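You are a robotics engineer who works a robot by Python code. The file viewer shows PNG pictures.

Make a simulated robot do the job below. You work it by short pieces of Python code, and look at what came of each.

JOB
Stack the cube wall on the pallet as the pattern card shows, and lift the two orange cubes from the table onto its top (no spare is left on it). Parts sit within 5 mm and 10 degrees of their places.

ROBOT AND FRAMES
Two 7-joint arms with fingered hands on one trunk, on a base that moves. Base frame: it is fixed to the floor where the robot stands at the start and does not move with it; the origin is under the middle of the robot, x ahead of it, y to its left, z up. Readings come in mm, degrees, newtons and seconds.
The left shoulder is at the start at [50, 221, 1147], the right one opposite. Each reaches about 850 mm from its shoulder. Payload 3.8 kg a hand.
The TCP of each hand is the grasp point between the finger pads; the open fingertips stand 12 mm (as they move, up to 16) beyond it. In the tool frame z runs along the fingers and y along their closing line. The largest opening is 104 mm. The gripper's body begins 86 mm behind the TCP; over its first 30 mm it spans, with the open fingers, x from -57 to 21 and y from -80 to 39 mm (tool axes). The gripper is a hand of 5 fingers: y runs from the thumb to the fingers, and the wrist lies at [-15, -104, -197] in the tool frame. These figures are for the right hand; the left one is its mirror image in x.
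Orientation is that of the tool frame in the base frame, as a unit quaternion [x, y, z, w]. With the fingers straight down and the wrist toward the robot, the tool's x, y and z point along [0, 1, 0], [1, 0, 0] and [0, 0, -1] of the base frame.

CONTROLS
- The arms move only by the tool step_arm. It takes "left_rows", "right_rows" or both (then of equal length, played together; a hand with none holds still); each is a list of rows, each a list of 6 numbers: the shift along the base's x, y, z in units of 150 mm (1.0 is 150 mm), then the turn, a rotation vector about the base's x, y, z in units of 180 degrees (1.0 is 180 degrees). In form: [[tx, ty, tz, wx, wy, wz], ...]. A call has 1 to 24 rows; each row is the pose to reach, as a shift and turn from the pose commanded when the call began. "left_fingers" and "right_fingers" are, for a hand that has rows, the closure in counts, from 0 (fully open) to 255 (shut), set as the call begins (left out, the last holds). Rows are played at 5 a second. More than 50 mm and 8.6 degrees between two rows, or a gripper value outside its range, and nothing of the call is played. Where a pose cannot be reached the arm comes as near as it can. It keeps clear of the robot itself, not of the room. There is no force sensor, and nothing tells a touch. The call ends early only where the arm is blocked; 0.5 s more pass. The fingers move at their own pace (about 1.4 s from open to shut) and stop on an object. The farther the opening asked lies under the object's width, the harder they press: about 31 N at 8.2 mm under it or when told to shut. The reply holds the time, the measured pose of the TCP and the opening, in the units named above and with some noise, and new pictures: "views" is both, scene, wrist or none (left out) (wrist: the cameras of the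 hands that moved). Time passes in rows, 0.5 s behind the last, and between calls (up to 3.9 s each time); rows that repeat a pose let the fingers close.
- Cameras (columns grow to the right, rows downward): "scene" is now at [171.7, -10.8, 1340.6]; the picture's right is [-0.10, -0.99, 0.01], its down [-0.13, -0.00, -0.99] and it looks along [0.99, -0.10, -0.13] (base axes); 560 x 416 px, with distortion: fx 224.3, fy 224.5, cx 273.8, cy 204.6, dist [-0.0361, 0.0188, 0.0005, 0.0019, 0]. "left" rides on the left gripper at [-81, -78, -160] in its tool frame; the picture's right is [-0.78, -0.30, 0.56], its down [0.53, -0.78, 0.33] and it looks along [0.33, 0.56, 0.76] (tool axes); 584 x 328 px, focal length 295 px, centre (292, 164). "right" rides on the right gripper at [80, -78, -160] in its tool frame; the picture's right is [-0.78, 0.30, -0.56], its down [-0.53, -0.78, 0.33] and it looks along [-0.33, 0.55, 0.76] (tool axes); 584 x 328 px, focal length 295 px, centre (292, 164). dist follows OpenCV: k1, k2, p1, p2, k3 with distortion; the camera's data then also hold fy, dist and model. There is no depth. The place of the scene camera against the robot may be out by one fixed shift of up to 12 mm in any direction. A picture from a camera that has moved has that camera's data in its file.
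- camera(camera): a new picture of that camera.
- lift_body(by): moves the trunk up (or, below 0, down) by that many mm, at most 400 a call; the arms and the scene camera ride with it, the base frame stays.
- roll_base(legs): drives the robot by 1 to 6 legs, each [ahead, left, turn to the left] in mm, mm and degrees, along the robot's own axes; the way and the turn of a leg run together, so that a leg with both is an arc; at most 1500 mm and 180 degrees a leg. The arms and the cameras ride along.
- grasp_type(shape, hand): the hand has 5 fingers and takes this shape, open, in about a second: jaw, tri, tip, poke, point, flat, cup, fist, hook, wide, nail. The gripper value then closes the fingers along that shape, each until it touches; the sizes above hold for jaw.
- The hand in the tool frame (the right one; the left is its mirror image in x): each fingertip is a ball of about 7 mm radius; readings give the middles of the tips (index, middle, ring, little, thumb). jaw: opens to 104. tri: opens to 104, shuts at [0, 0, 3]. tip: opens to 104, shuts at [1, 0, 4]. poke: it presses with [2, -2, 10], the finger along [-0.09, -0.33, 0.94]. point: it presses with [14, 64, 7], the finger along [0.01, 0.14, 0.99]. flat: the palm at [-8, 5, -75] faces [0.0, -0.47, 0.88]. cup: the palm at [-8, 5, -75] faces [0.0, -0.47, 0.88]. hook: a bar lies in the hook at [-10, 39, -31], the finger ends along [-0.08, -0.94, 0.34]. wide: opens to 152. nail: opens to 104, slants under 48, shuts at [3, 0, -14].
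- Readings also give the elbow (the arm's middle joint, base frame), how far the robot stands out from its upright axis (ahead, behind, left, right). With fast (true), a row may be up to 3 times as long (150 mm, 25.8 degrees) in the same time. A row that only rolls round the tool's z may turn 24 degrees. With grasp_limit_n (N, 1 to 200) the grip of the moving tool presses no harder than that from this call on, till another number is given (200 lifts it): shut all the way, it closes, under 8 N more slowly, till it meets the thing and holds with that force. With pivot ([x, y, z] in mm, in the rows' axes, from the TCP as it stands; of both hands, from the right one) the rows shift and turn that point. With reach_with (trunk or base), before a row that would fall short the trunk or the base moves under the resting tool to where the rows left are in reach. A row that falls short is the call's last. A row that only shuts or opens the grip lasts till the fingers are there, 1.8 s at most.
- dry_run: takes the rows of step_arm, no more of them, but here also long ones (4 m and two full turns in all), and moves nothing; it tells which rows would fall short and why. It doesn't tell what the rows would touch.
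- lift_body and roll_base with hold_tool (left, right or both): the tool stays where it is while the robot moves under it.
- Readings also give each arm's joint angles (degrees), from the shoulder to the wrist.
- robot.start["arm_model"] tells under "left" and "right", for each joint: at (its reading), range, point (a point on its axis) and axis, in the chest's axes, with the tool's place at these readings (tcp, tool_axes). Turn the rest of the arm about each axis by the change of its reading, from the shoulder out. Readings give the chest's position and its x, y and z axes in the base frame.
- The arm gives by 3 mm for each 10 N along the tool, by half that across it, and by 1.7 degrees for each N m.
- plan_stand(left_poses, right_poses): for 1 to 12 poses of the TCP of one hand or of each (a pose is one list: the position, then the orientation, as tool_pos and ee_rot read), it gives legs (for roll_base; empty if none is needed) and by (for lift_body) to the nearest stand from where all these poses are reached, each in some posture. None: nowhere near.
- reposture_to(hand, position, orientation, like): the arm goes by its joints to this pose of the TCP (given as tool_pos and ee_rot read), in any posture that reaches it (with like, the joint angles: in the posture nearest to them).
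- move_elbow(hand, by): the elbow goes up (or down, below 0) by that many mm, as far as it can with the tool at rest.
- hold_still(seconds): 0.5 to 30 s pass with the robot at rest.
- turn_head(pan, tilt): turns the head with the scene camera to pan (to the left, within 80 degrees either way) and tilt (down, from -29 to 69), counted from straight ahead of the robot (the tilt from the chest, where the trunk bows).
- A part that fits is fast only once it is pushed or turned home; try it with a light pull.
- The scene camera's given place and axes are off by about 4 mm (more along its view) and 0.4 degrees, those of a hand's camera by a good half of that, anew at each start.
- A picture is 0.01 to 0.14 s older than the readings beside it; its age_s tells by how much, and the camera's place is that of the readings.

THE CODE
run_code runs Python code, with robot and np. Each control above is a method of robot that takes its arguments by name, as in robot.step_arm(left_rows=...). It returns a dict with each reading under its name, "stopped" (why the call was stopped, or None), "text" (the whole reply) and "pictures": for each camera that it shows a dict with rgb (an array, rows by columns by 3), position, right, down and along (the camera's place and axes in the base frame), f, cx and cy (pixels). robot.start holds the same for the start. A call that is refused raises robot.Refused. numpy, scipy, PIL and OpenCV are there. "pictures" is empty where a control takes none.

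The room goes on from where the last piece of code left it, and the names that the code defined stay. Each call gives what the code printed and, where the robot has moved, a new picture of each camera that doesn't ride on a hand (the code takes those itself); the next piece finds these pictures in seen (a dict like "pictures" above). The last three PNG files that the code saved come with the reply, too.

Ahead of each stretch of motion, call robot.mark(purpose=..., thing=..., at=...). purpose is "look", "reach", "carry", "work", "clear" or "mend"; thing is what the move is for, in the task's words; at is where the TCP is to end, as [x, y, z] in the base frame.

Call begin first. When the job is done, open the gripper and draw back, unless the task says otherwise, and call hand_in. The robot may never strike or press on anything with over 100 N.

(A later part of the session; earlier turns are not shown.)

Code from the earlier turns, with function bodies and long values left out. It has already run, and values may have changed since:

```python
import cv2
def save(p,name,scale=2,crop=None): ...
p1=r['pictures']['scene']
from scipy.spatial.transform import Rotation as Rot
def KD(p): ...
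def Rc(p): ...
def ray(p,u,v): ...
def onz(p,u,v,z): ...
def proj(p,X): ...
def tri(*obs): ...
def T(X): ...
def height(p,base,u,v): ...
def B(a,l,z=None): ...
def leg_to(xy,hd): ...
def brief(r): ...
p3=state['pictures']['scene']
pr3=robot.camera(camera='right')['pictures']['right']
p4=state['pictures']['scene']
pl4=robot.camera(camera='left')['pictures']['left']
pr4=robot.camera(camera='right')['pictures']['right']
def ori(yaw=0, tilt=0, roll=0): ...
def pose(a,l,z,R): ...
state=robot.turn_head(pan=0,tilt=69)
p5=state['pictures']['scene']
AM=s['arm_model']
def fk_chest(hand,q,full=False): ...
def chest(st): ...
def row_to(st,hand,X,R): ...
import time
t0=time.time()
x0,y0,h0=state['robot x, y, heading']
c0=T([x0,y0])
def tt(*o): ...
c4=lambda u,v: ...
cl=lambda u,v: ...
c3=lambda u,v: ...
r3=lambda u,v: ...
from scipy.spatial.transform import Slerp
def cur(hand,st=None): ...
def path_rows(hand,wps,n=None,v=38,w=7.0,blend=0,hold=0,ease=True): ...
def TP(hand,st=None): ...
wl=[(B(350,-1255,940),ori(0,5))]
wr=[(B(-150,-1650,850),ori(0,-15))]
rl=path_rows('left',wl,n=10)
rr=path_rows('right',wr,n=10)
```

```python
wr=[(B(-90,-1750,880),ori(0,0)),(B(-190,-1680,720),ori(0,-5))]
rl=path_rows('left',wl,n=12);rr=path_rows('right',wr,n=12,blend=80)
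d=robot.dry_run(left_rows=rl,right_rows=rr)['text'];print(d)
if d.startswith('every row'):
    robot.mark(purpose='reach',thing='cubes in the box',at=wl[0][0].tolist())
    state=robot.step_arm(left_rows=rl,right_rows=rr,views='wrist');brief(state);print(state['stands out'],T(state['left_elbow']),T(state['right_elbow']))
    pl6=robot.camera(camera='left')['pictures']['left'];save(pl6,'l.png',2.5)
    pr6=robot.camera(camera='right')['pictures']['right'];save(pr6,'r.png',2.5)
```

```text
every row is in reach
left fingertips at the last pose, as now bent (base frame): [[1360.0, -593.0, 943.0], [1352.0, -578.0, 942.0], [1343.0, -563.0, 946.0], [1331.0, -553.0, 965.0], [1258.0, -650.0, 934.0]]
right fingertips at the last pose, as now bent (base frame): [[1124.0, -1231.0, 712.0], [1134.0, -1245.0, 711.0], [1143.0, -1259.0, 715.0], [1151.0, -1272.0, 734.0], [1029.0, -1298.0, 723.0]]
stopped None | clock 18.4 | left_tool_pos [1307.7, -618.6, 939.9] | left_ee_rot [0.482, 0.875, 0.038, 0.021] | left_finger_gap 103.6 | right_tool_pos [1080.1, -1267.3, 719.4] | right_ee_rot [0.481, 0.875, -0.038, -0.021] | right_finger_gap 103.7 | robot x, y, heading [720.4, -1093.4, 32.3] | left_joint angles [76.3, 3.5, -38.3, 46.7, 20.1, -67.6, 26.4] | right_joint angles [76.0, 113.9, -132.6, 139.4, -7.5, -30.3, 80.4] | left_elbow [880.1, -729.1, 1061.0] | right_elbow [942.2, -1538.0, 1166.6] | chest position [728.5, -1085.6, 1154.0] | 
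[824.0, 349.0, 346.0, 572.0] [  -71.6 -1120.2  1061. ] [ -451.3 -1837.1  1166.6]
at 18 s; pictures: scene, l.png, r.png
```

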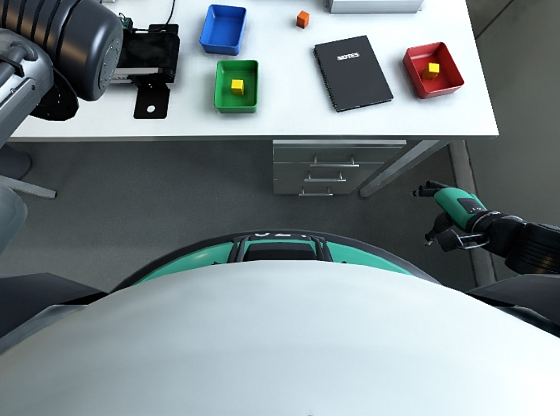

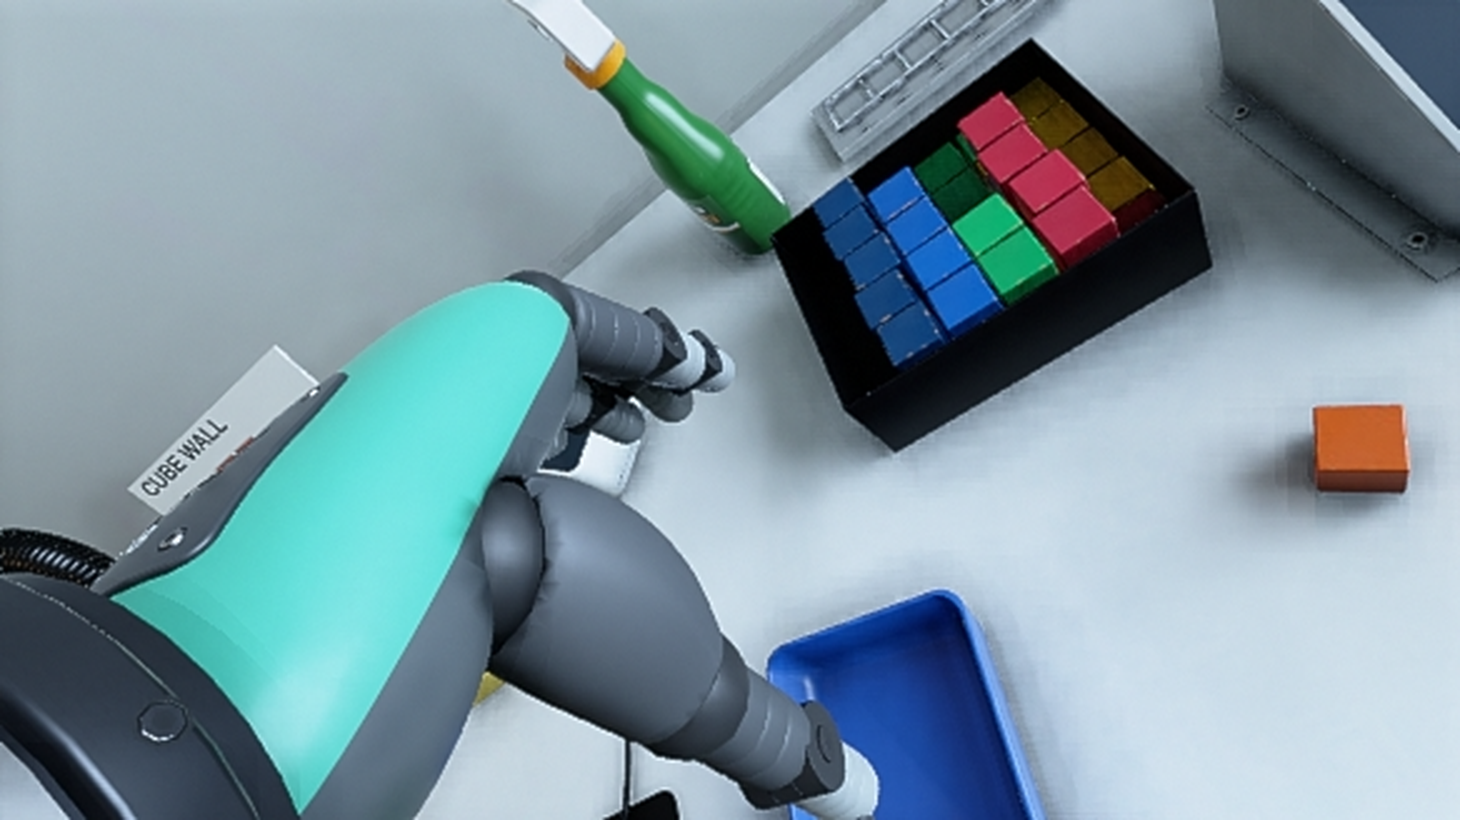

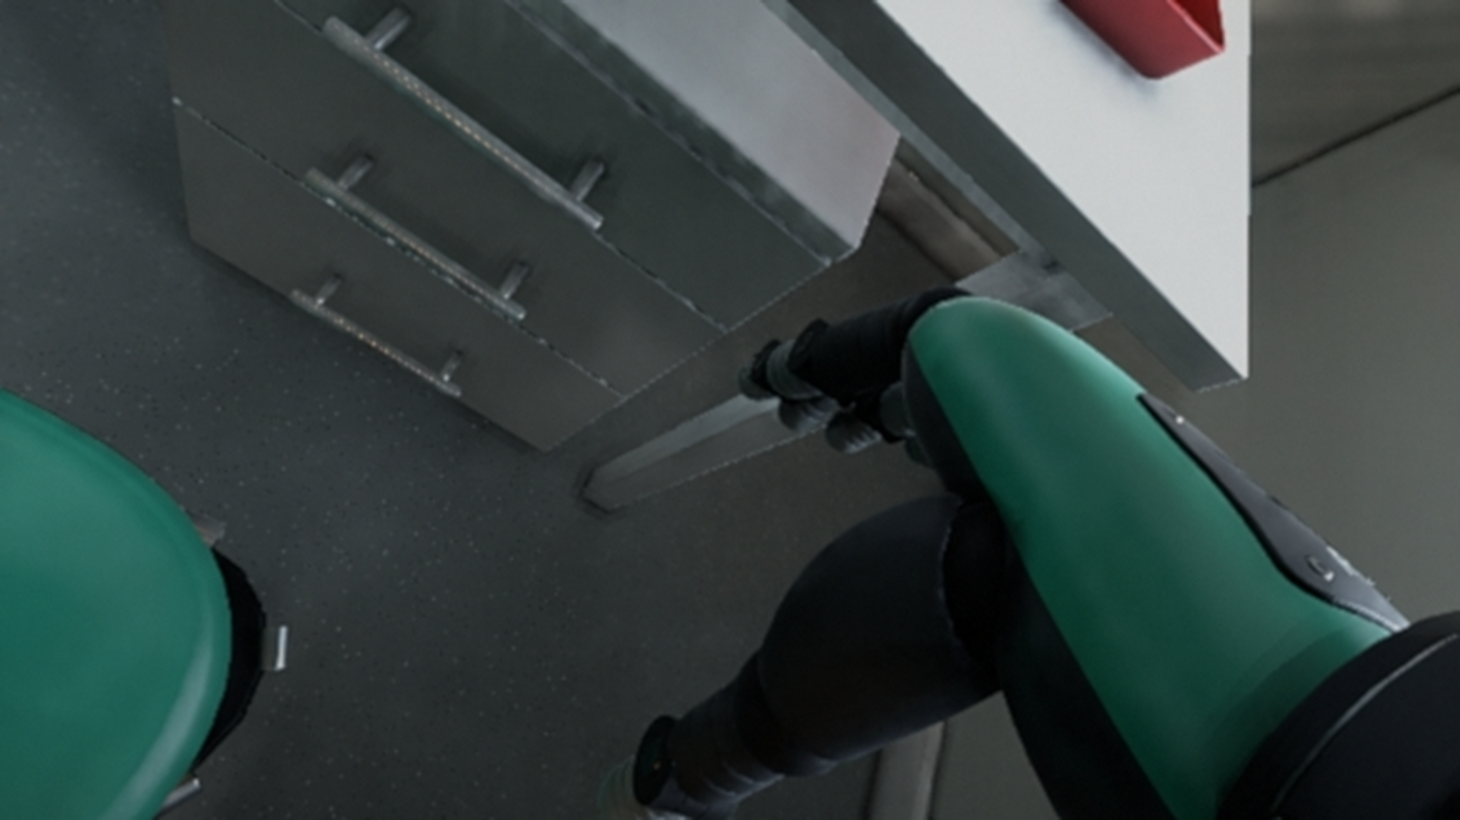

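```python
c0=T(state['robot x, y, heading'][:2]);print(c0)
for z in(100,200,280):
    print(z,[ (T(onz(pr6,u/2.5,v/2.5,z))[:2]-c0).round().tolist() for u,v in((0,388),(100,440),(190,520),(230,620),(210,730),(160,818),(265,620),(285,650))])
print('cab corners',T(onz(pr6,190/2.5,240/2.5,0)),T(onz(pr6,545/2.5,452/2.5,0)),T(onz(pr6,612/2.5,515/2.5,0)))
print('handle',tt((pr6,293/2.5,293/2.5),(p5,748/2.5,485/2.5),(p4,716/2.5,915/2.5)),tt((pr6,325/2.5,25/2.5),(p5,775/2.5,411/2.5),(p4,730/2.5,836/2.5)))
print('table corner',tt((pr6,1247/2.5,378/2.5),(p5,1249/2.5,335/2.5),(p4,1140/2.5,712/2.5)))
save(pl6,'l.png',7,(300,0,495,185))
```

```text
[ -401.2 -1342.8]
100 [[249.0, 9.0], [248.0, -68.0], [222.0, -160.0], [164.0, -233.0], [85.0, -270.0], [20.0, -276.0], [175.0, -256.0], [160.0, -284.0]]
200 [[236.0, -25.0], [235.0, -93.0], [212.0, -173.0], [162.0, -236.0], [93.0, -268.0], [36.0, -274.0], [172.0, -257.0], [159.0, -281.0]]
280 [[226.0, -53.0], [224.0, -112.0], [205.0, -183.0], [160.0, -239.0], [100.0, -267.0], [49.0, -272.0], [169.0, -257.0], [157.0, -278.0]]
cab corners [   75.4 -1321.5     0. ] [   76.3 -1758.      0. ] [   49.8 -1872.9     0. ]
handle (array([   16.3, -1464.5,   181.5]), [1.7, 2.7, 3.9]) (array([   18.3, -1462.9,   524.9]), [2.5, 2.2, 0.7])
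table corner (array([    8. , -1898.2,   739.4]), [2.6, 2.1, 0.9])
at 18 s; pictures: l.png
```

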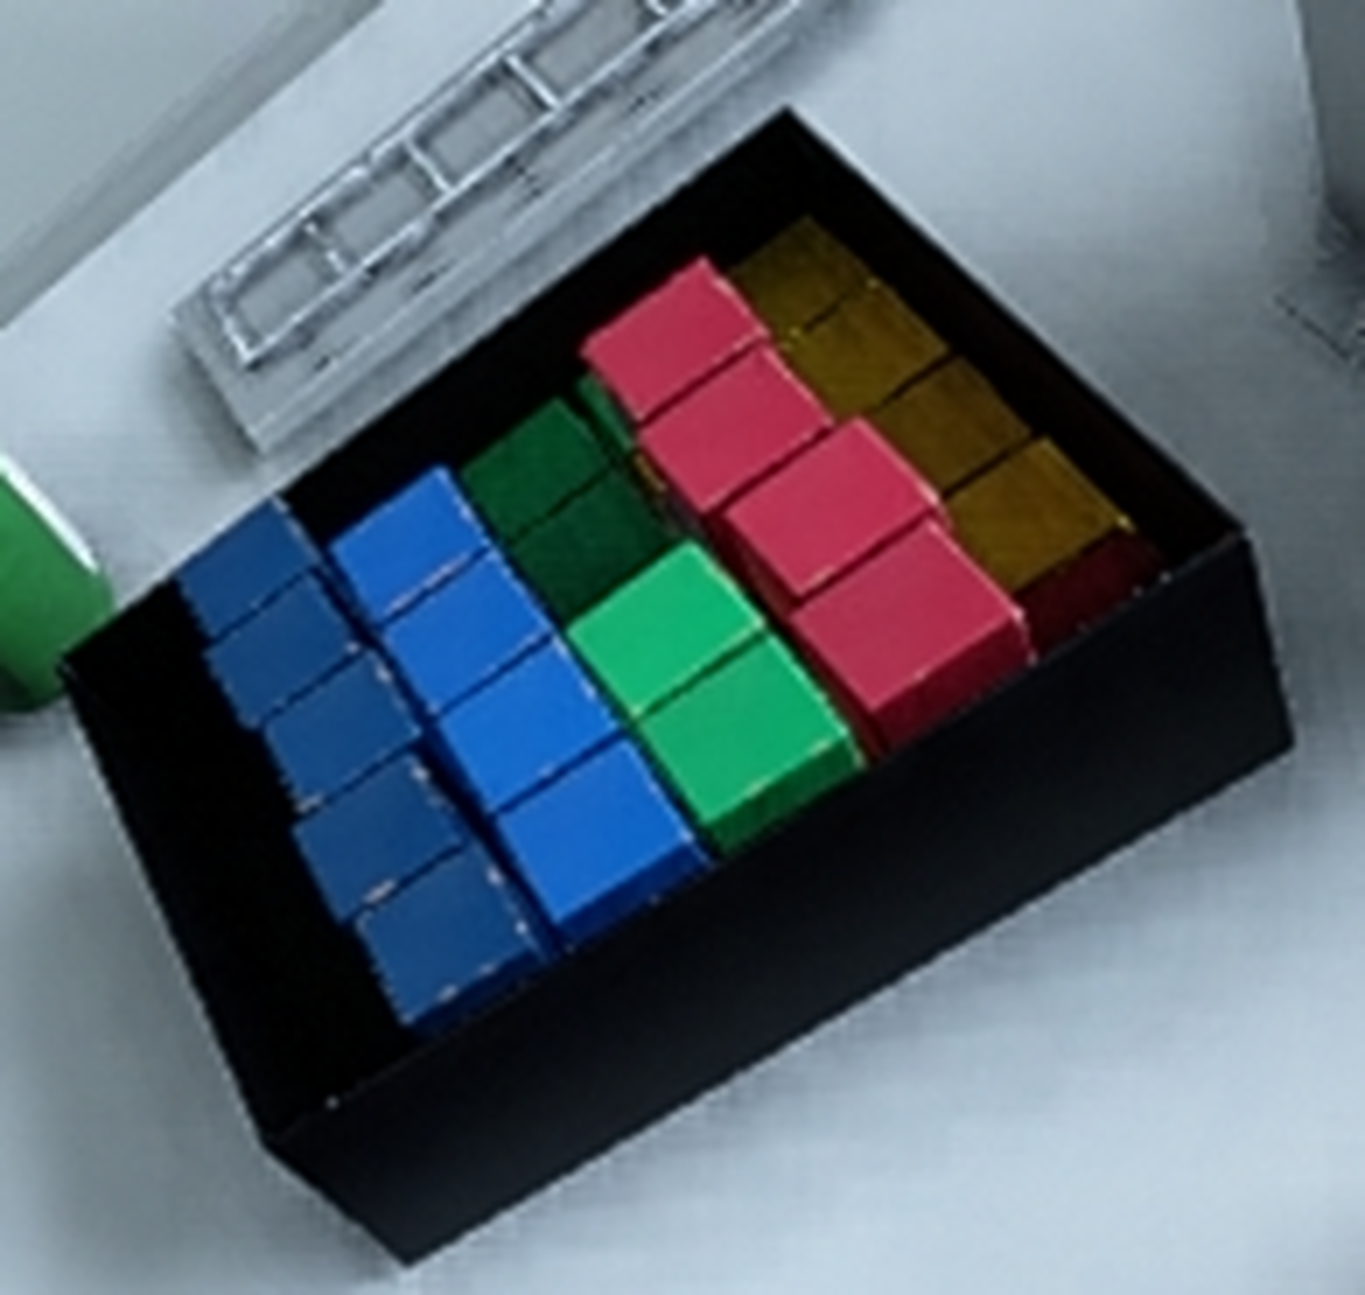

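```python
c6=lambda u,v:(pl6,300+u/7-.5,v/7-.5)
print('box FL bottom',tt(c6(408,1266),cl(438,888),c4(208,547),c3(245,427)))
print('box FR bottom',tt(c6(1293,744),cl(1127,403),c4(605,527)))
print('box FL top',tt(c6(263,1140),c4(192,432),cl(322,760),c3(255,360)))
print('box FR top',tt(c6(1250,532),c4(607,415),cl(1058,213)))
print('box BL top',tt(c6(58,665),c4(207,263),cl(130,398),c3(168,280),r3(937,183)))
print('box BR top',tt(c6(788,105),c4(580,255)))
print('red back BR',tt(c6(704,256),c4(521,269),cl(668,13),c3(347,271)))
print('red back BL',tt(c6(581,350),c4(464,271),cl(566,94),c3(322,274)))
print('blue back BL',tt(c6(328,548),c4(338,281),cl(358,276)))
print('navy back BR',tt(c6(276,497),cl(317,237),c3(240,271)))
print('green front FL',tt(c6(703,827),cl(665,470)))
print('pallet BL',tt(c6(172,315),c4(345,205),cl(215,95),c3(145,248),r3(955,165)))
for z in(800,810):
  print(z)
  for nm,pts in dict(g1=[(703,827),(851,733),(772,630),(633,720)],b1=[(563,922),(697,840),(625,738),(496,818)],n1=[(410,1018),(538,930),(475,845),(355,920)],r1=[(872,708),(1022,612),(933,522),(793,611)],r4=[(642,421),(767,335),(704,256),(581,350)],n5=[(212,640),(314,565),(276,497),(175,575)]).items():
    Q=np.array([T(onz(*c6(u,v),z)) for u,v in pts]);print(nm,Q[:,:2].tolist().__repr__()[:0],Q[:,:2].ravel(),np.linalg.norm(Q-np.roll(Q,1,0),axis=1))
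for u,v in((205,297),(248,362),(340,277),(445,192),(553,105),(665,15),(258,447)): print(T(onz(*c6(u,v),752)))
```

```text
box FL bottom (array([  467. , -1260.8,   748.3]), [1.3, 2.7, 2.2, 0.4])
box FR bottom (array([  471.4, -1433.8,   739.4]), [0.5, 1.9, 2.4])
box FL top (array([  472.1, -1260. ,   802.8]), [0.5, 3.3, 3.6, 1.6])
box FR top (array([  471. , -1433.9,   798.9]), [0.5, 3.1, 2.6])
box BL top (array([  610.4, -1261.8,   800.6]), [0.7, 4.9, 2.5, 2.4, 1.1])
box BR top (array([  623.9, -1439.9,   790.5]), [1.4, 1.4])
red back BR (array([  582. , -1406.2,   808.5]), [1.0, 3.3, 2.9, 1.4])
red back BL (array([  578.6, -1380. ,   810.9]), [0.8, 3.1, 2.5, 0.1])
blue back BL (array([  576.9, -1322.7,   810.6]), [0.5, 2.7, 2.8])
navy back BR (array([  599.9, -1318.6,   808.2]), [1.7, 1.2, 0.9])
green front FL (array([  485.9, -1348.5,   791.3]), [0.0, 0.0])
pallet BL (array([  752.2, -1320.1,   753.6]), [2.5, 7.3, 3.9, 1.8, 3.2])
800
g1  [  479.4 -1348.2   479.  -1374.3   506.  -1375.1   506.9 -1349.2] [27.5 26.1 27.1 25.9]
b1  [  478.8 -1321.6   477.9 -1346.3   504.6 -1346.5   506.  -1321.5] [27.2 24.7 26.7 25. ]
n1  [  479.5 -1291.6   480.3 -1317.5   503.6 -1316.    504.8 -1291.4] [25.3 25.9 23.4 24.7]
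r1  [  480.9 -1379.    480.5 -1404.    505.8 -1403.8   506.9 -1379.4] [26.  25.  25.3 24.4]
r4  [  565.3 -1380.8   564.1 -1405.5   591.4 -1407.2   591.2 -1380.8] [25.8 24.8 27.3 26.4]
n5  [  588.5 -1293.    588.  -1317.9   612.1 -1318.7   612.1 -1292.7] [23.6 25.  24.  25.9]
810
g1  [  471.9 -1347.9   471.5 -1373.1   497.6 -1373.8   498.5 -1348.8] [26.5 25.2 26.1 25. ]
b1  [  471.3 -1322.2   470.4 -1346.    496.2 -1346.2   497.6 -1322. ] [26.3 23.8 25.8 24.2]
n1  [  472.  -1293.2   472.8 -1318.2   495.3 -1316.8   496.5 -1293. ] [24.5 25.  22.6 23.8]
r1  [  473.3 -1377.6   473.  -1401.7   497.4 -1401.5   498.5 -1378. ] [25.1 24.1 24.4 23.6]
r4  [  554.9 -1379.3   553.7 -1403.2   580.1 -1404.9   579.9 -1379.3] [25.  23.9 26.4 25.5]
n5  [  577.3 -1294.5   576.8 -1318.6   600.  -1319.3   600.1 -1294.3] [22.8 24.1 23.2 25.1]
[  752.6 -1327.2   752. ]
[  718.7 -1327.2   752. ]
[  722.3 -1356.8   752. ]
[  722.4 -1387.7   752. ]
[  722.4 -1418.3   752. ]
[  722.3 -1448.6   752. ]
[  689.2 -1318.2   752. ]
at 18 s; pictures: none, as the robot has not moved
```

```python
robot.mark(purpose='reach',thing='cubes in the box',at=state['left_tool_pos'])
state=robot.lift_body(by=-220,hold_tool='left');print(state['text'])
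c,Rch=chest(state)
for h in('left','right'): print(h,'shoulder',T(c+Rch@np.array(AM[h]['point'][1])),TP(h),T(state[h+'_elbow']))
print(T(state['robot x, y, heading'][:2]))
```

```text
clock: 22.4
left_tool_pos: [1307.5, -619.8, 940.6]
left_ee_rot: [0.482, 0.875, 0.039, 0.021]
left_finger_gap: 103.6
left_shape: jaw
left_fingertips: [[-6.2, 57.8, 3.1], [11.0, 58.4, 3.7], [28.3, 60.1, 0.0], [43.5, 57.0, -18.3], [-0.2, -59.5, 1.7]]
left_joint angles: [117.3, 4.5, -29.8, 65.4, 24.3, -104.1, 25.7]
left_elbow: [972.5, -660.4, 892.5]
right_tool_pos: [1041.9, -1290.4, 445.4]
right_ee_rot: [0.475, 0.864, -0.147, -0.083]
right_finger_gap: 103.7
right_shape: jaw
right_fingertips: [[5.3, 58.6, 2.7], [-11.1, 58.4, 4.6], [-27.9, 59.1, -0.1], [-42.7, 56.8, -18.8], [-0.5, -58.8, 1.9]]
right_joint angles: [69.5, 118.4, -126.4, 143.7, -22.4, -28.6, 93.2]
right_elbow: [1030.3, -1469.8, 958.3]
trunk travel left (down, up): [-5.0, 451.0]
robot x, y, heading: [720.4, -1093.4, 32.3]
stands out: [824.0, 349.0, 346.0, 564.0]
chest position: [815.8, -1031.2, 897.0]
chest axes: [[0.7328, 0.4614, -0.5001], [-0.5327, 0.8463, 0.0001], [0.4233, 0.2664, 0.8659]]
head pan, tilt: [0.0, 68.7]
the right hand was carried 45.0 mm aside
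left shoulder [ -252.4 -1120.1   877.3] [  348.1 -1256.2   940.6] [   43.3 -1111.5   892.5]
right shoulder [ -253.3 -1562.3   877.3] [ -234.7 -1681.1   445.4] [ -340.4 -1826.5   958.3]
[ -401.2 -1342.8]
at 22 s; pictures: scene
```

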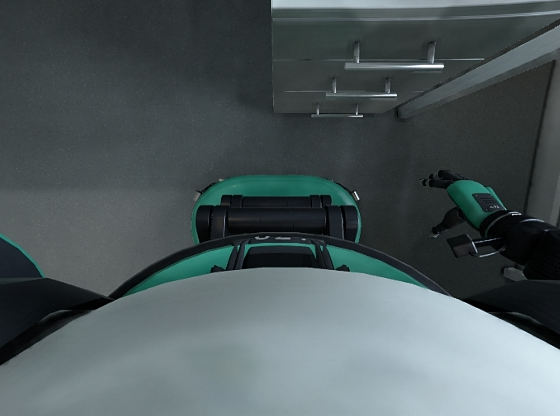

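```python
p6=seen['scene'];save(p6,'a.png',5,(150,60,420,260))
c0=T(state['robot x, y, heading'][:2])
for z in(100,200,280):
    print(z,[ (T(onz(p6,u,v,z))[:2]-c0).round().tolist() for u,v in((275,175),(320,177),(345,188),(358,193),(361,215),(360,240),(230,177),(205,190),(194,193),(191,215))])
print('cab',T(onz(p6,274,113,0)),tt((p6,311,116),(pr6,293/2.5,293/2.5),(p5,748/2.5,485/2.5)))
from matplotlib.path import Path
half=[(249,0),(248,68),(225,160),(208,197),(175,256),(160,286),(85,280),(0,278),(-85,280),(-160,286),(-260,240),(-330,120),(-349,0)]
poly=np.array(half+[(x,-y) for x,y in half[-2:0:-1]],float)
dens=np.concatenate([np.linspace(poly[i],poly[(i+1)%len(poly)],8) for i in range(len(poly))])
def boxd(P,a0,a1,l0,l1): return np.hypot(np.maximum(np.maximum(a0-P[:,0],P[:,0]-a1),0),np.maximum(np.maximum(l0-P[:,1],P[:,1]-l1),0)).min()
def clear(a,l,h):
    c,s_=np.cos(np.radians(h)),np.sin(np.radians(h));P=dens@np.array([[c,s_],[-s_,c]])+[a,l]
    return min(boxd(P,68,700,-1785,-1320),boxd(P,10,70,-1640,-1458),boxd(P,45,100,-1880,-1825))
res=[]
for h in range(-90,-20,5):
    best=None
    for l in range(-1600,-1100,10):
        for a in range(-150,-330,-5):
            if clear(a,l,h)>=20: break
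        c,s_=np.cos(np.radians(h)),np.sin(np.radians(h));sh=np.array([a+149*c-221*s_,l+149*s_+221*c,877])
        d=max(np.linalg.norm(sh-w) for w in([598,-1327,945],[598,-1479,945],[598,-1418,1045]))
        if best is None or d<best[0]: best=(round(d),a,l,h,sh)
    print(best)
```

```text
100 [[225.0, -3.0], [217.0, -169.0], [176.0, -264.0], [157.0, -314.0], [73.0, -330.0], [-25.0, -332.0], [218.0, 164.0], [170.0, 260.0], [159.0, 302.0], [75.0, 318.0]]
200 [[227.0, -2.0], [220.0, -149.0], [184.0, -232.0], [168.0, -276.0], [94.0, -290.0], [7.0, -292.0], [221.0, 145.0], [179.0, 229.0], [169.0, 266.0], [95.0, 280.0]]
280 [[228.0, -2.0], [222.0, -132.0], [190.0, -207.0], [176.0, -246.0], [110.0, -258.0], [32.0, -260.0], [223.0, 129.0], [186.0, 204.0], [177.0, 237.0], [111.0, 250.0]]
cab [   67.6 -1342.4     0. ] (array([   14.4, -1463.5,   180.6]), [2.0, 0.7, 2.1])
Traceback (most recent call last):
  File "code22", line 7, in <module>
    from matplotlib.path import Path
ModuleNotFoundError: No module named 'matplotlib'
at 22 s; pictures: a.png
```

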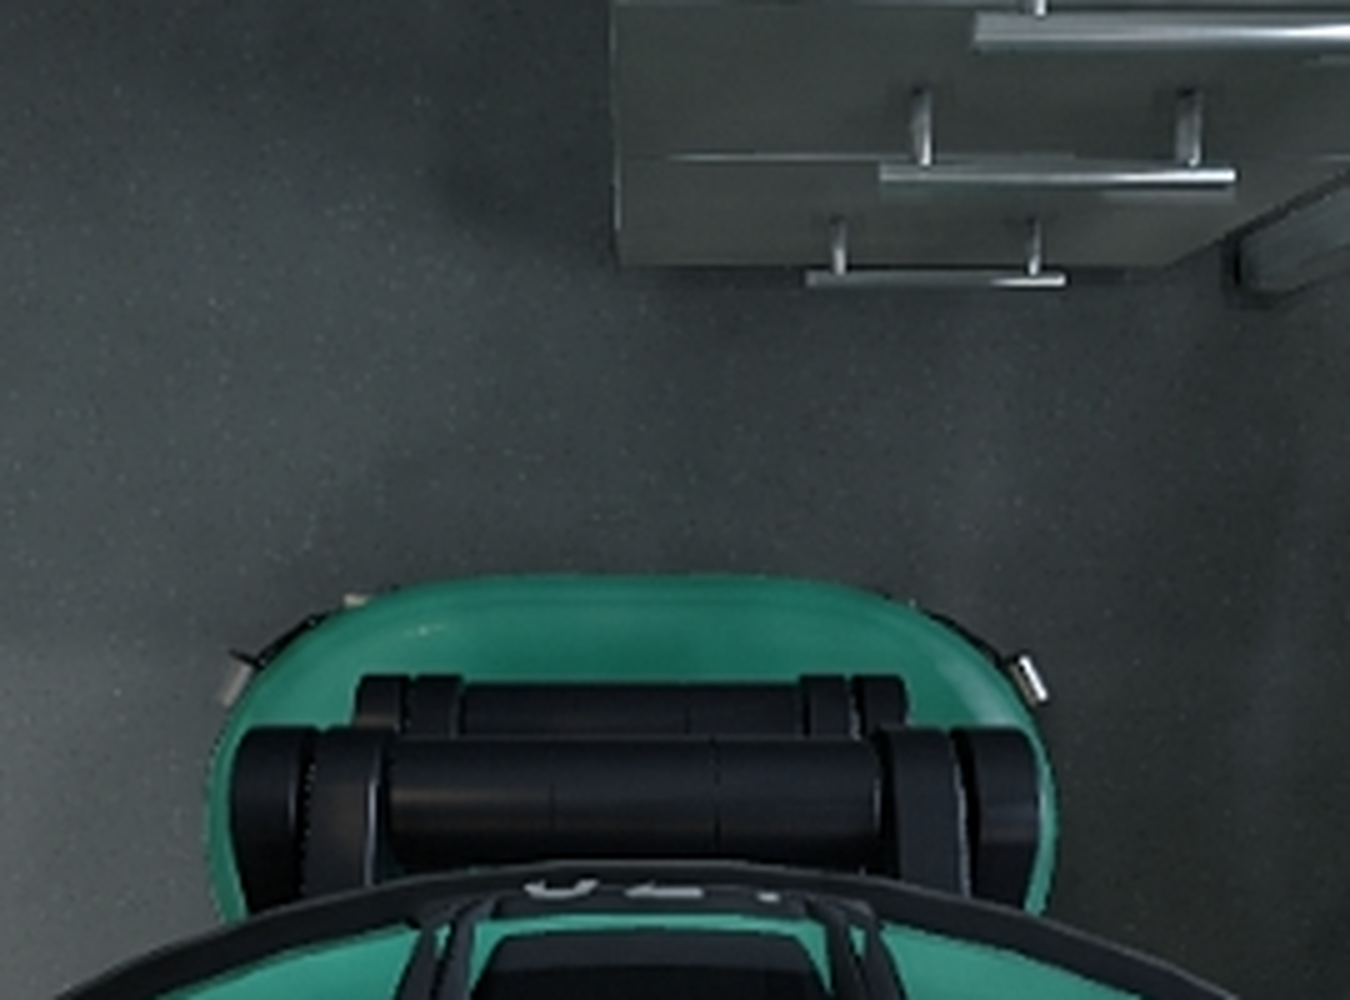

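```python
half=[(232,0),(228,100),(222,160),(208,200),(182,270),(158,293),(90,292),(10,284),(-100,240),(-260,140),(-330,60),(-349,0)]
poly=np.array(half+[(x,-y) for x,y in half[-2:0:-1]],float)
dens=np.concatenate([np.linspace(poly[i],poly[(i+1)%len(poly)],8) for i in range(len(poly))])
def boxd(P,a0,a1,l0,l1): return np.hypot(np.maximum(np.maximum(a0-P[:,0],P[:,0]-a1),0),np.maximum(np.maximum(l0-P[:,1],P[:,1]-l1),0)).min()
def clear(a,l,h):
    c,s_=np.cos(np.radians(h)),np.sin(np.radians(h));P=dens@np.array([[c,s_],[-s_,c]])+[a,l]
    return min(boxd(P,60,700,-1785,-1328),boxd(P,8,70,-1650,-1458),boxd(P,45,100,-1880,-1825))
def shoulder(a,l,h):
    c,s_=np.cos(np.radians(h)),np.sin(np.radians(h));return np.array([a+149*c-221*s_,l+149*s_+221*c,877])
for h in range(-100,-10,5):
    best=None
    for l in range(-1700,-1100,10):
        for a in range(-330,-150,5):
            if clear(a+5,l,h)<20: break
        sh=shoulder(a,l,h)
        d=max(np.linalg.norm(sh-w) for w in([598,-1327,945],[598,-1479,945],[598,-1418,1045]))
        if best is None or d<best[0]: best=(round(d),a,l,h,sh)
    print(best)
```

```text
(660, -220, -1110, -100, array([  -28.2, -1295.1,   877. ]))
(639, -210, -1110, -95, array([   -2.8, -1277.7,   877. ]))
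(594, -170, -1110, -90, array([   51., -1259.,   877.]))
(577, -155, -1110, -85, array([   78.1, -1239.2,   877. ]))
(572, -155, -1120, -80, array([   88.5, -1228.4,   877. ]))
(570, -155, -1130, -75, array([   97. , -1216.7,   877. ]))
(570, -155, -1140, -70, array([  103.6, -1204.4,   877. ]))
(572, -155, -1150, -65, array([  108.3, -1191.6,   877. ]))
(576, -155, -1160, -60, array([  110.9, -1178.5,   877. ]))
(583, -155, -1170, -55, array([  111.5, -1165.3,   877. ]))
(591, -155, -1180, -50, array([  110.1, -1152.1,   877. ]))
(601, -155, -1190, -45, array([  106.6, -1139.1,   877. ]))
(617, -160, -1200, -40, array([   96.2, -1126.5,   877. ]))
(632, -170, -1220, -35, array([   78.8, -1124.4,   877. ]))
(638, -240, -1390, -30, array([   -0.5, -1273.1,   877. ]))
(650, -220, -1350, -25, array([    8.4, -1212.7,   877. ]))
(668, -235, -1390, -20, array([  -19.4, -1233.3,   877. ]))
(683, -255, -1480, -15, array([  -53.9, -1305.1,   877. ]))
at 22 s; pictures: none, as the robot has not moved
```

```python
from scipy.optimize import least_squares
def chest_model(a,l,h,lift):
    p=np.radians(8.1+(-lift)*21.9/220);hip=871+lift
    Rb=Rot.from_euler('z',h+32.3,degrees=True).as_matrix()
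    c=B(a,l,0)+Rb@np.array([-28+284*np.sin(p),0,hip+284*np.cos(p)])
    return c,Rb@Rot.from_euler('y',p).as_matrix()
def fkw(hand,q,ch):
    X,Rt,pts=fk_chest(hand,q,True);c,Rch=ch
    return c+Rch@X,Rch@Rt,[c+Rch@p for p in pts]
def jac(hand,q,ch):
    m=AM[hand];R=np.eye(3);t=np.zeros(3);P=[];Ax=[]
    for i in range(7):
        p=np.array(m['point'][i]);ax=np.array(m['axis'][i]);ax=ax/np.linalg.norm(ax)
        P.append(R@p+t);Ax.append(R@ax)
        Ri=cv2.Rodrigues(ax*np.radians(q[i]-m['at'][i]))[0]
        t=R@(p-Ri@p)+t;R=R@Ri
    c,Rch=ch;X=c+Rch@(R@np.array(m['tcp'])+t);Rt=Rch@R@np.array(m['tool_axes']).T
    P=np.array(P)@Rch.T+c;Ax=np.array(Ax)@Rch.T
    return X,Rt,P,np.vstack([np.cross(Ax,X-P).T,Ax.T])
def track(hand,q,ch,X1,R1,n=20,W=None):
    q=np.array(q,float);X0,R0m,_,_=jac(hand,q,ch);Ra=Rot.from_matrix(R0m);rv=(R1*Ra.inv()).as_rotvec();out=[]
    W=np.ones(7) if W is None else W
    for k in range(1,n+1):
        Xt=X0+(X1-X0)*k/n;Rt_=Rot.from_rotvec(rv*k/n)*Ra
        for it in range(3):
            X,Rm,P,J=jac(hand,q,ch);e=np.r_[(Xt-X)/200,(Rt_*Rot.from_matrix(Rm).inv()).as_rotvec()];J=J.copy();J[:3]/=200
            q+=np.degrees(W*(J.T@np.linalg.solve((J*W)@J.T+1e-4*np.eye(6),e)))
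        out.append((q.copy(),T(P[3]),np.linalg.norm(Xt-X)))
    return out
ch=chest_model(-401.2,-1342.8,0,0);print(ch[0])
o=track('left',[59.1,7.8,-23.6,98.3,13.2,-107.9,25.6],ch,*wl[0]);print(o[-1],'seen [76.3, 3.5, -38.3, 46.7, 20.1, -67.6, 26.4]')
o=track('right',[30.5,109.4,-19.5,121.4,89.5,-50.9,30.7],ch,*wr[0]);o=track('right',o[-1][0],ch,*wr[1]);print(o[-1],'seen [76.0, 113.9, -132.6, 139.4, -7.5, -30.3, 80.4]')
for lift in(-220,-160,-120):
  for h in (-60,-70,-80,-90):
    best=None
    for l in range(-1400,-1050,10):
        for a in range(-330,-189,5):
            if clear(a+5,l,h)<20: break
        c,Rch=chest_model(a,l,h,lift);sh=T(c+Rch@np.array(AM['left']['point'][1]))
        d=[round(np.linalg.norm(sh-w)) for w in([598,-1327,945],[598,-1479,945],[598,-1418,1045])]
        if best is None or max(d)<max(best[0]): best=(d,a,l,h,sh)
    print(lift,best)
```

```text
[  730.6 -1087.   1152.2]
(array([ 73.1,  -0.7, -26.2,  47.8,  10. , -69.3,  21. ]), array([  -74.2, -1138.3,  1047.6]), np.float64(0.001277424022560363)) seen [76.3, 3.5, -38.3, 46.7, 20.1, -67.6, 26.4]
(array([  80.4,  116.1, -136.2,  140.5,   -5.3,  -31. ,   76. ]), array([ -461.1, -1835.1,  1159.8]), np.float64(8.644286389157263e-05)) seen [76.0, 113.9, -132.6, 139.4, -7.5, -30.3, 80.4]
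-220 ([540, 592, 587], -190, -1190, -60, array([   75.8, -1208. ,   877.3]))
-220 ([547, 592, 590], -195, -1170, -70, array([   63.6, -1233.9,   877.3]))
-220 ([554, 595, 595], -190, -1140, -80, array([   53.6, -1247.8,   877.3]))
-220 ([575, 612, 612], -190, -1110, -90, array([   31.2, -1258.5,   877.3]))
-160 ([553, 609, 589], -190, -1190, -60, array([   63.6, -1186.8,   954.4]))
-160 ([555, 605, 588], -195, -1170, -70, array([   55.3, -1210.8,   954.4]))
-160 ([558, 605, 589], -190, -1140, -80, array([   49.4, -1223.7,   954.4]))
-160 ([574, 618, 603], -190, -1110, -90, array([   31.2, -1234. ,   954.4]))
-120 ([568, 627, 598], -190, -1190, -60, array([   54.9, -1171.8,  1004.4]))
-120 ([568, 621, 594], -195, -1170, -70, array([   49.4, -1194.6,  1004.4]))
-120 ([568, 618, 592], -190, -1140, -80, array([   46.4, -1206.7,  1004.4]))
-120 ([580, 627, 603], -190, -1110, -90, array([   31.2, -1216.7,  1004.4]))
at 22 s; pictures: none, as the robot has not moved
```

```python
LIM=np.array(AM['left']['range'])
def selfmotion(hand,q,ch,step=4,nmax=150):
    X0,R0m,_,_=jac(hand,q,ch);out=[]
    for sg in(1,-1):
        qq=np.array(q,float);prev=None;lst=[]
        for k in range(nmax):
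            X,Rm,P,J=jac(hand,qq,ch);J=J.copy();J[:3]/=200
            nv=np.linalg.svd(J)[2][-1]
            if prev is None: nv=nv*sg*np.sign(nv[2])
            elif nv@prev<0: nv=-nv
            prev=nv;qq=qq+nv*step
            for it in range(2):
                X,Rm,P,J=jac(hand,qq,ch);J=J.copy();J[:3]/=200
                e=np.r_[(X0-X)/200,Rot.from_matrix(R0m@Rm.T).as_rotvec()];qq=qq+np.degrees(np.linalg.pinv(J)@e)
            if (qq<LIM[:,0]).any() or (qq>LIM[:,1]).any(): break
            lst.append((qq.copy(),T(P[3])))
        out=lst[::-1] if sg==1 else out+lst
    return out
def ik(hand,X1,R1,ch,q0,elbow=None,we=0.02):
    def f(q):
        X,Rm,P,J=jac(hand,q,ch)
        r=np.r_[(X-X1),200*(R1*Rot.from_matrix(Rm).inv()).as_rotvec(),0.01*(q-q0)]
        if elbow is not None: r=np.r_[r,we*(T(P[3])-elbow)]
        return r
    r=least_squares(f,np.clip(q0,LIM[:,0]+1,LIM[:,1]-1),bounds=(LIM[:,0],LIM[:,1]))
    X,Rm,P,J=jac(hand,r.x,ch);return r.x,T(P[3]),np.linalg.norm(r.fun[:6])
chM=chest_model(-190,-1190,-60,-220)
tests=dict(slot1=(B(735,-1342,768),ori(0,10)),slot6=(B(735,-1494,768),ori(0,10)),boxy0=(B(540,-1350,795),ori(0,0)),boxm90=(B(540,-1350,795),ori(-90,0)),boxp90=(B(540,-1350,795),ori(90,0)),now=(B(350,-1255,940),ori(0,5)),or1=(B(360,-1421,760),ori(-35,0)),y2=(B(181,-1752,760),ori(-60,0)),red=(B(485,-1808,760),ori(-40,5)))
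for k,(X,R) in tests.items():
    q,e,err=ik('left',X,R,chM,np.array([100,60,-90,70,0,-40,0.]),np.array([250,-1150,1100]))
    sm=selfmotion('left',q,chM);print(k,round(err,1))
    for qq,ee in sm[::max(1,len(sm)//7)]+sm[-1:]: print('   ',qq.round(),ee.round())
```

```text
slot1 0.1
    [ 167.   23.  132.   71. -163.  -19.    5.] [  288. -1308.  1054.]
    [ 150.   13.  112.   71. -111.  -31.  -25.] [  279. -1375.  1008.]
    [120.  10.  79.  71. -69. -57. -24.] [  286. -1413.   885.]
    [ 91.  25.  45.  71. -31. -79.  -5.] [  317. -1338.   772.]
    [ 71.  53.  15.  71.  10. -84.  23.] [  348. -1203.   769.]
    [ 78.  80. -27.  71.  43. -73.  45.] [  356. -1124.   852.]
    [120.  84. -79.  71.  52. -69.  50.] [  354. -1114.   884.]
    [ 165.   83. -130.   71.   57.  -65.   53.] [  352. -1112.   905.]
    [ 168.   83. -133.   71.   58.  -65.   53.] [  351. -1112.   907.]
slot6 0.1
    [ 147.   14.  131.   47. -161.  -34.   25.] [  286. -1382.   985.]
    [ 134.    8.  103.   47. -118.  -42.   10.] [  275. -1414.   941.]
    [118.   9.  70.  47. -79. -57.   7.] [  281. -1417.   876.]
    [103.  20.  35.  47. -44. -70.  15.] [  308. -1379.   824.]
    [ 98.  37.  -1.  47.  -8. -77.  30.] [  341. -1318.   815.]
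    [106.  51. -41.  47.  24. -75.  44.] [  361. -1270.   850.]
    [125.  57. -85.  47.  49. -69.  54.] [  366. -1250.   896.]
    [ 146.   54. -129.   47.   74.  -59.   60.] [  358. -1253.   945.]
    [ 152.   50. -144.   47.   84.  -55.   61.] [  352. -1261.   962.]
boxy0 0.0
    [ 167.   99. -113.  112.   56. -101.   63.] [  326. -1057.   854.]
    [147.  99. -94. 112.  59. -98.  64.] [  324. -1051.   869.]
    [126.  99. -76. 112.  61. -96.  66.] [  321. -1046.   883.]
    [105. 100. -58. 112.  64. -93.  67.] [  317. -1042.   900.]
    [ 84. 104. -41. 112.  68. -88.  70.] [  310. -1038.   927.]
    [ 65. 114. -29. 112.  76. -78.  73.] [  293. -1038.   977.]
    [ 51. 128. -25. 112.  87. -64.  75.] [  264. -1059.  1046.]
    [ 40. 144. -28. 112. 100. -48.  74.] [  229. -1105.  1105.]
    [ 40. 144. -28. 112. 100. -48.  74.] [  229. -1105.  1105.]
boxm90 0.1
    [ 167.  100. -110.   86.  105.  -88.  -39.] [  325. -1055.   854.]
    [149.  99. -95.  86. 108. -85. -40.] [  322. -1049.   867.]
    [131.  99. -80.  86. 112. -83. -41.] [  320. -1045.   879.]
    [112. 100. -65.  86. 115. -80. -42.] [  317. -1041.   893.]
    [ 94. 103. -51.  86. 120. -77. -44.] [  312. -1038.   912.]
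    [ 76. 107. -40.  86. 128. -72. -47.] [  306. -1037.   941.]
    [ 60. 115. -34.  86. 140. -66. -54.] [  295. -1044.   982.]
    [ 48. 124. -34.  86. 156. -61. -63.] [  283. -1063.  1026.]
    [ 44. 127. -34.  86. 161. -60. -66.] [  279. -1072.  1039.]
boxp90 0.1
    [  0. 125.  18.  76. -77. 114. -35.] [  333. -1187.  1016.]
    [  1. 127.  15.  76. -75. 113. -35.] [  330. -1190.  1022.]
    [  2. 128.  13.  76. -73. 111. -35.] [  327. -1194.  1029.]
    [  3. 130.  10.  76. -71. 110. -36.] [  323. -1197.  1035.]
    [  3. 132.   8.  76. -69. 108. -36.] [  320. -1201.  1040.]
    [  3. 134.   6.  76. -67. 107. -37.] [  316. -1206.  1046.]
    [  3. 136.   3.  76. -65. 105. -38.] [  312. -1210.  1052.]
    [  4. 137.   1.  76. -62. 104. -39.] [  308. -1215.  1057.]
    [  4. 139.  -1.  76. -60. 102. -39.] [  303. -1221.  1062.]
    [  3. 143.  -6.  76. -56. 100. -41.] [  295. -1232.  1071.]
    [  3. 145.  -8.  76. -54.  98. -42.] [  290. -1239.  1075.]
    [  3. 147. -10.  76. -51.  97. -43.] [  286. -1245.  1079.]
    [  3. 147. -10.  76. -51.  97. -43.] [  286. -1245.  1079.]
now 0.1
    [ 93. 147. -18. 135. 109. -91.  66.] [ 121. -951. 1012.]
    [ 94. 144. -17. 135. 107. -93.  67.] [ 132. -950. 1005.]
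    [ 95. 142. -17. 135. 106. -95.  68.] [ 144. -949.  998.]
    [ 96. 139. -17. 135. 105. -98.  68.] [ 155. -949.  991.]
    [  97.  136.  -17.  135.  103. -100.   69.] [ 167. -950.  984.]
    [  98.  134.  -17.  135.  102. -103.   70.] [ 178. -952.  977.]
    [  99.  131.  -17.  135.  101. -105.   70.] [ 190. -954.  970.]
    [ 100.  129.  -17.  135.   99. -108.   71.] [ 201. -956.  963.]
    [ 102.  126.  -17.  135.   98. -110.   71.] [ 211. -960.  956.]
    [ 103.  123.  -18.  135.   97. -112.   71.] [ 222. -964.  949.]
    [ 103.  123.  -18.  135.   97. -112.   71.] [ 222. -964.  949.]
or1 0.1
    [ 53. 143. -22. 141.  91. -40.  70.] [  204. -1061.  1096.]
    [ 62. 128. -25. 141.  84. -55.  69.] [  248. -1031.  1036.]
    [ 75. 116. -33. 141.  79. -68.  67.] [  279. -1020.   975.]
    [ 91. 108. -46. 141.  75. -76.  65.] [  295. -1021.   930.]
    [108. 105. -61. 141.  73. -82.  64.] [  304. -1025.   902.]
    [125. 103. -77. 141.  71. -85.  62.] [  309. -1030.   881.]
    [142. 103. -93. 141.  69. -89.  61.] [  312. -1035.   863.]
    [ 160.  103. -109.  141.   67.  -92.   60.] [  315. -1041.   844.]
    [ 168.  104. -117.  141.   66.  -94.   59.] [  316. -1045.   834.]
y2 0.1
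    [  75.  -21.  -11.   96.  -20. -108.    8.] [   85. -1447.   707.]
    [  80.   -6.  -22.   96.   -1. -111.   23.] [  159. -1435.   711.]
    [  87.    8.  -35.   96.   19. -108.   38.] [  225. -1420.   740.]
    [  98.   20.  -50.   96.   37. -102.   51.] [  277. -1404.   791.]
    [113.  27. -68.  97.  52. -92.  61.] [  306. -1388.   854.]
    [129.  30. -88.  97.  65. -81.  68.] [  313. -1375.   922.]
    [ 146.   28. -108.   97.   77.  -68.   72.] [  297. -1365.   988.]
    [ 161.   21. -127.   97.   90.  -54.   74.] [  258. -1360.  1050.]
    [ 169.   14. -138.   97.  100.  -45.   73.] [  223. -1360.  1081.]
red 0.4
    [ 142.   -8.  146.   35. -154.  -42.   12.] [  195. -1462.   963.]
    [ 132.  -15.  109.   35. -111.  -49.    2.] [  176. -1479.   930.]
    [119. -14.  67.  35. -72. -60.   2.] [  180. -1482.   886.]
    [110.  -5.  24.  35. -34. -70.  10.] [  210. -1468.   852.]
    [109.   8. -18.  35.   5. -73.  22.] [  250. -1442.   850.]
    [118.  19. -61.  35.  42. -68.  34.] [  279. -1420.   880.]
    [ 131.   20. -104.   35.   79.  -58.   40.] [  281. -1412.   925.]
    [ 142.   13. -146.   35.  119.  -47.   38.] [  258. -1422.   962.]
at 22 s; pictures: none, as the robot has not moved
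```

```python
print(T(p6['position'])-[*c0,0])
for z in(400,450,500,550): print(z,[ (T(onz(p6,u,v,z))[:2]-c0).round().tolist() for u,v in((197,207),(357,207))])
for z in(250,300,350): print(z,[ (T(onz(p6,u,v,z))[:2]-c0).round().tolist() for u,v in((221,196),(331,196))])
for lift in(-150,):
  for h in (-40,-45,-50,-55,-60,-65):
    best=None
    for l in range(-1400,-1050,5):
        for a in range(-300,-184,5):
            if clear(a+5,l,h)<22: break
        c,Rch=chest_model(a,l,h,lift);sh=T(c+Rch@np.array(AM['left']['point'][1]))
        d=[round(np.linalg.norm(sh-w)) for w in([598,-1327,945],[598,-1430,945],[598,-1400,1045])]
        if best is None or max(d)<max(best[0]): best=(d,a,l,h,sh)
    print(lift,best)
```

```text
[241.7   1.8 935.4]
400 [[155.0, 189.0], [154.0, -200.0]]
450 [[163.0, 171.0], [162.0, -181.0]]
500 [[171.0, 154.0], [170.0, -162.0]]
550 [[179.0, 136.0], [178.0, -143.0]]
250 [[164.0, 165.0], [163.0, -174.0]]
300 [[170.0, 153.0], [169.0, -161.0]]
350 [[176.0, 141.0], [175.0, -148.0]]
-150 ([581, 623, 614], -185, -1230, -40, array([   48.9, -1137.5,   967. ]))
-150 ([573, 614, 605], -185, -1215, -45, array([   56.1, -1143.2,   967. ]))
-150 ([564, 604, 595], -185, -1205, -50, array([   61.4, -1154.5,   967. ]))
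-150 ([557, 595, 587], -185, -1195, -55, array([   64.9, -1166.2,   967. ]))
-150 ([552, 589, 581], -185, -1185, -60, array([   66.4, -1178.1,   967. ]))
-150 ([551, 586, 579], -185, -1170, -65, array([   66.1, -1185. ,   967. ]))
at 22 s; pictures: none, as the robot has not moved
```

```python
def track_base(hand,q,s0,s1,X1,R1,n=20):
    q=np.array(q,float);out=[]
    for k in range(1,n+1):
        sk=np.array(s0)+(np.array(s1)-np.array(s0))*k/n
        o=track(hand,q,chest_model(*sk),X1,R1,n=1);q=o[-1][0];out.append((q.round(),o[-1][1].round(),round(clear(*sk[:3]))))
    return out
X,R=cur('left');q=state['left_joint angles']
o=track_base('left',q,(-401,-1343,0,-220),(-401,-1343,0,-150),X,R,5);print(o[-1])
o=track_base('left',o[-1][0],(-401,-1343,0,-150),(-335,-1190,-55,-150),X,R,10)
for x in o: print(x)
sm=selfmotion('left',o[-1][0],chest_model(-335,-1190,-55,-150))
for qq,ee in sm[::5]: print('   ',qq.round(),ee.round())
```

```text
(array([100.,   7., -33.,  69.,  23., -96.,  27.]), array([    8., -1102.,   925.]), 182)
(array([  96.,   14.,  -30.,   77.,   23., -100.,   29.]), array([   32., -1091.,   908.]), 185)
(array([  93.,   20.,  -28.,   85.,   23., -105.,   31.]), array([   54., -1084.,   895.]), 187)
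(array([  89.,   26.,  -24.,   92.,   23., -109.,   32.]), array([   75., -1079.,   884.]), 189)
(array([  86.,   32.,  -20.,   98.,   24., -112.,   34.]), array([   94., -1076.,   876.]), 189)
(array([  82.,   37.,  -15.,  103.,   24., -115.,   35.]), array([  112., -1074.,   869.]), 183)
(array([  77.,   43.,  -10.,  107.,   25., -118.,   36.]), array([  128., -1072.,   863.]), 173)
(array([  71.,   48.,   -3.,  111.,   27., -120.,   37.]), array([  141., -1072.,   859.]), 162)
(array([  64.,   52.,    6.,  115.,   28., -122.,   38.]), array([  153., -1073.,   855.]), 153)
(array([  56.,   56.,   16.,  118.,   28., -124.,   38.]), array([  162., -1077.,   850.]), 146)
(array([  48.,   57.,   28.,  121.,   27., -127.,   36.]), array([  170., -1088.,   842.]), 139)
at 22 s; pictures: none, as the robot has not moved
```

```python
o0=track_base('left',q,(-401,-1343,0,-220),(-401,-1343,0,-150),X,R,5)
sm=selfmotion('left',o0[-1][0],chest_model(-401,-1343,0,-150))
for qq,ee in sm[::6]: print('   ',qq.round(),ee.round())
for ze in(1000,1050,1100):
    cand=[x for x in sm if x[0][2]<-20];q1=min(cand,key=lambda x:abs(x[1][2]-ze))[0]
    o=track_base('left',q1,(-401,-1343,0,-150),(-335,-1190,-55,-150),X,R,10)
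    print(ze,q1.round())
    for x in o[1::2]: print(x)
    chM=chest_model(-188,-1195,-55,-150);qq=o[-1][0]
    for k in('boxm90','slot1','boxm90','slot6','boxy0','slot1','boxm90'):
        oo=track('left',qq,chM,*tests[k]);qq=oo[-1][0];print('   ',k,qq.round(),oo[-1][1].round(),min(x[1][2] for x in oo).round(),round(oo[-1][2],1))
```

```text
[ 94. -23.   9.  69. -25. -96.  -0.] [  -16. -1230.   905.]
    [ 93. -13.  -4.  69. -10. -98.   8.] [   -4. -1189.   899.]
    [ 95.  -3. -17.  69.   6. -99.  17.] [    4. -1147.   905.]
    [ 99.   6. -31.  69.  21. -97.  26.] [    8. -1108.   922.]
    [106.  14. -47.  69.  37. -92.  35.] [    7. -1070.   953.]
    [114.  20. -62.  69.  51. -86.  41.] [    2. -1047.   988.]
    [124.  23. -78.  69.  63. -79.  45.] [   -7. -1034.  1025.]
    [134.  24. -94.  69.  75. -71.  48.] [  -19. -1032.  1063.]
    [ 143.   22. -110.   69.   88.  -63.   50.] [  -33. -1040.  1100.]
    [ 152.   17. -126.   69.  101.  -55.   49.] [  -48. -1058.  1133.]
    [ 159.   11. -140.   69.  116.  -47.   45.] [  -63. -1085.  1159.]
1000 [117.  21. -68.  69.  55. -84.  42.]
(array([115.,  39., -66.,  85.,  55., -90.,  50.]), array([   43., -1007.,   987.]), 187)
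(array([113.,  55., -63.,  98.,  56., -95.,  55.]), array([  79., -986.,  980.]), 189)
(array([111.,  71., -61., 107.,  58., -98.,  59.]), array([ 107., -974.,  978.]), 173)
(array([ 110.,   87.,  -59.,  115.,   62., -100.,   62.]), array([ 124., -965.,  980.]), 153)
(array([110., 103., -58., 121.,  65., -99.,  64.]), array([ 129., -961.,  984.]), 139)
    boxm90 [108.  91. -81.  84. 115. -67. -46.] [  316. -1020.   969.] 969.0 0.0
    slot1 [106.  72. -84.  63.  50. -58.  58.] [  350. -1111.   955.] 955.0 0.0
    boxm90 [107.  91. -80.  84. 115. -67. -46.] [  316. -1020.   969.] 956.0 0.0
    slot6 [110.  35. -86.  20.  52. -54.  52.] [  328. -1290.   955.] 955.0 0.6
    boxy0 [113.  89. -86. 109.  56. -84.  75.] [  320. -1027.   969.] 956.0 0.0
    slot1 [109.  72. -89.  63.  51. -57.  59.] [  350. -1111.   960.] 960.0 0.0
    boxm90 [112.  91. -85.  84. 115. -67. -46.] [  316. -1020.   969.] 961.0 0.0
1050 [130.  24. -89.  69.  71. -74.  47.]
(array([132.,  41., -90.,  85.,  69., -79.,  55.]), array([  26., -994., 1045.]), 187)
(array([135.,  57., -91.,  98.,  67., -85.,  60.]), array([  62., -972., 1034.]), 189)
(array([138.,  73., -91., 107.,  65., -91.,  63.]), array([  94., -962., 1015.]), 173)
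(array([141.,  87., -90., 115.,  63., -98.,  63.]), array([ 121., -963.,  987.]), 153)
(array([ 143.,  101.,  -87.,  121.,   60., -105.,   61.]), array([ 141., -974.,  955.]), 139)
    boxm90 [ 137.   91. -110.   84.  115.  -67.  -46.] [  316. -1020.   968.] 939.0 0.0
    slot1 [ 128.   70. -116.   63.   59.  -53.   63.] [  350. -1114.   987.] 965.0 0.0
    boxm90 [ 138.   91. -110.   84.  115.  -67.  -46.] [  316. -1020.   968.] 965.0 0.0
    slot6 [ 116.   34. -116.   20.   77.  -50.   54.] [  327. -1292.   967.] 967.0 0.7
    boxy0 [ 150.   89. -124.  109.   56.  -83.   76.] [  320. -1027.   973.] 973.0 0.0
    slot1 [ 136.   69. -128.   63.   63.  -50.   65.] [  349. -1118.  1000.] 974.0 0.0
    boxm90 [ 149.   91. -121.   84.  115.  -67.  -46.] [  316. -1020.   967.] 964.0 0.0
1100 [ 143.   22. -110.   69.   88.  -63.   50.]
(array([ 150.,   38., -115.,   85.,   83.,  -67.,   59.]), array([    3., -1000.,  1104.]), 187)
(array([ 157.,   54., -120.,   98.,   78.,  -74.,   64.]), array([  40., -973., 1091.]), 189)
(array([ 166.,   70., -124.,  107.,   72.,  -84.,   66.]), array([  78., -956., 1056.]), 173)
(array([ 174.,   87., -124.,  115.,   64.,  -97.,   64.]), array([ 118., -960.,  995.]), 153)
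(array([ 179.,  103., -119.,  121.,   54., -111.,   57.]), array([ 151., -992.,  926.]), 139)
    boxm90 [ 179.   91. -151.   84.  114.  -68.  -45.] [  317. -1020.   963.] 887.0 0.0
    slot1 [ 150.   61. -155.   63.   75.  -42.   69.] [  345. -1136.  1036.] 955.0 0.0
    boxm90 [ 182.   91. -153.   84.  114.  -68.  -45.] [  317. -1020.   963.] 954.0 0.0
    slot6 [ 121.   29. -156.   20.  116.  -44.   53.] [  321. -1303.   980.] 969.0 0.8
    boxy0 [ 189.   38. -196.  109.   89.  -40.   91.] [  262. -1126.  1178.] 1017.0 0.0
    slot1 [ 155.   48. -180.   63.   95.  -30.   70.] [  335. -1178.  1075.] 1075.0 0.0
    boxm90 [ 214.   86. -191.   84.  121.  -64.  -48.] [  315. -1020.   988.] 988.0 0.0
at 22 s; pictures: none, as the robot has not moved
```

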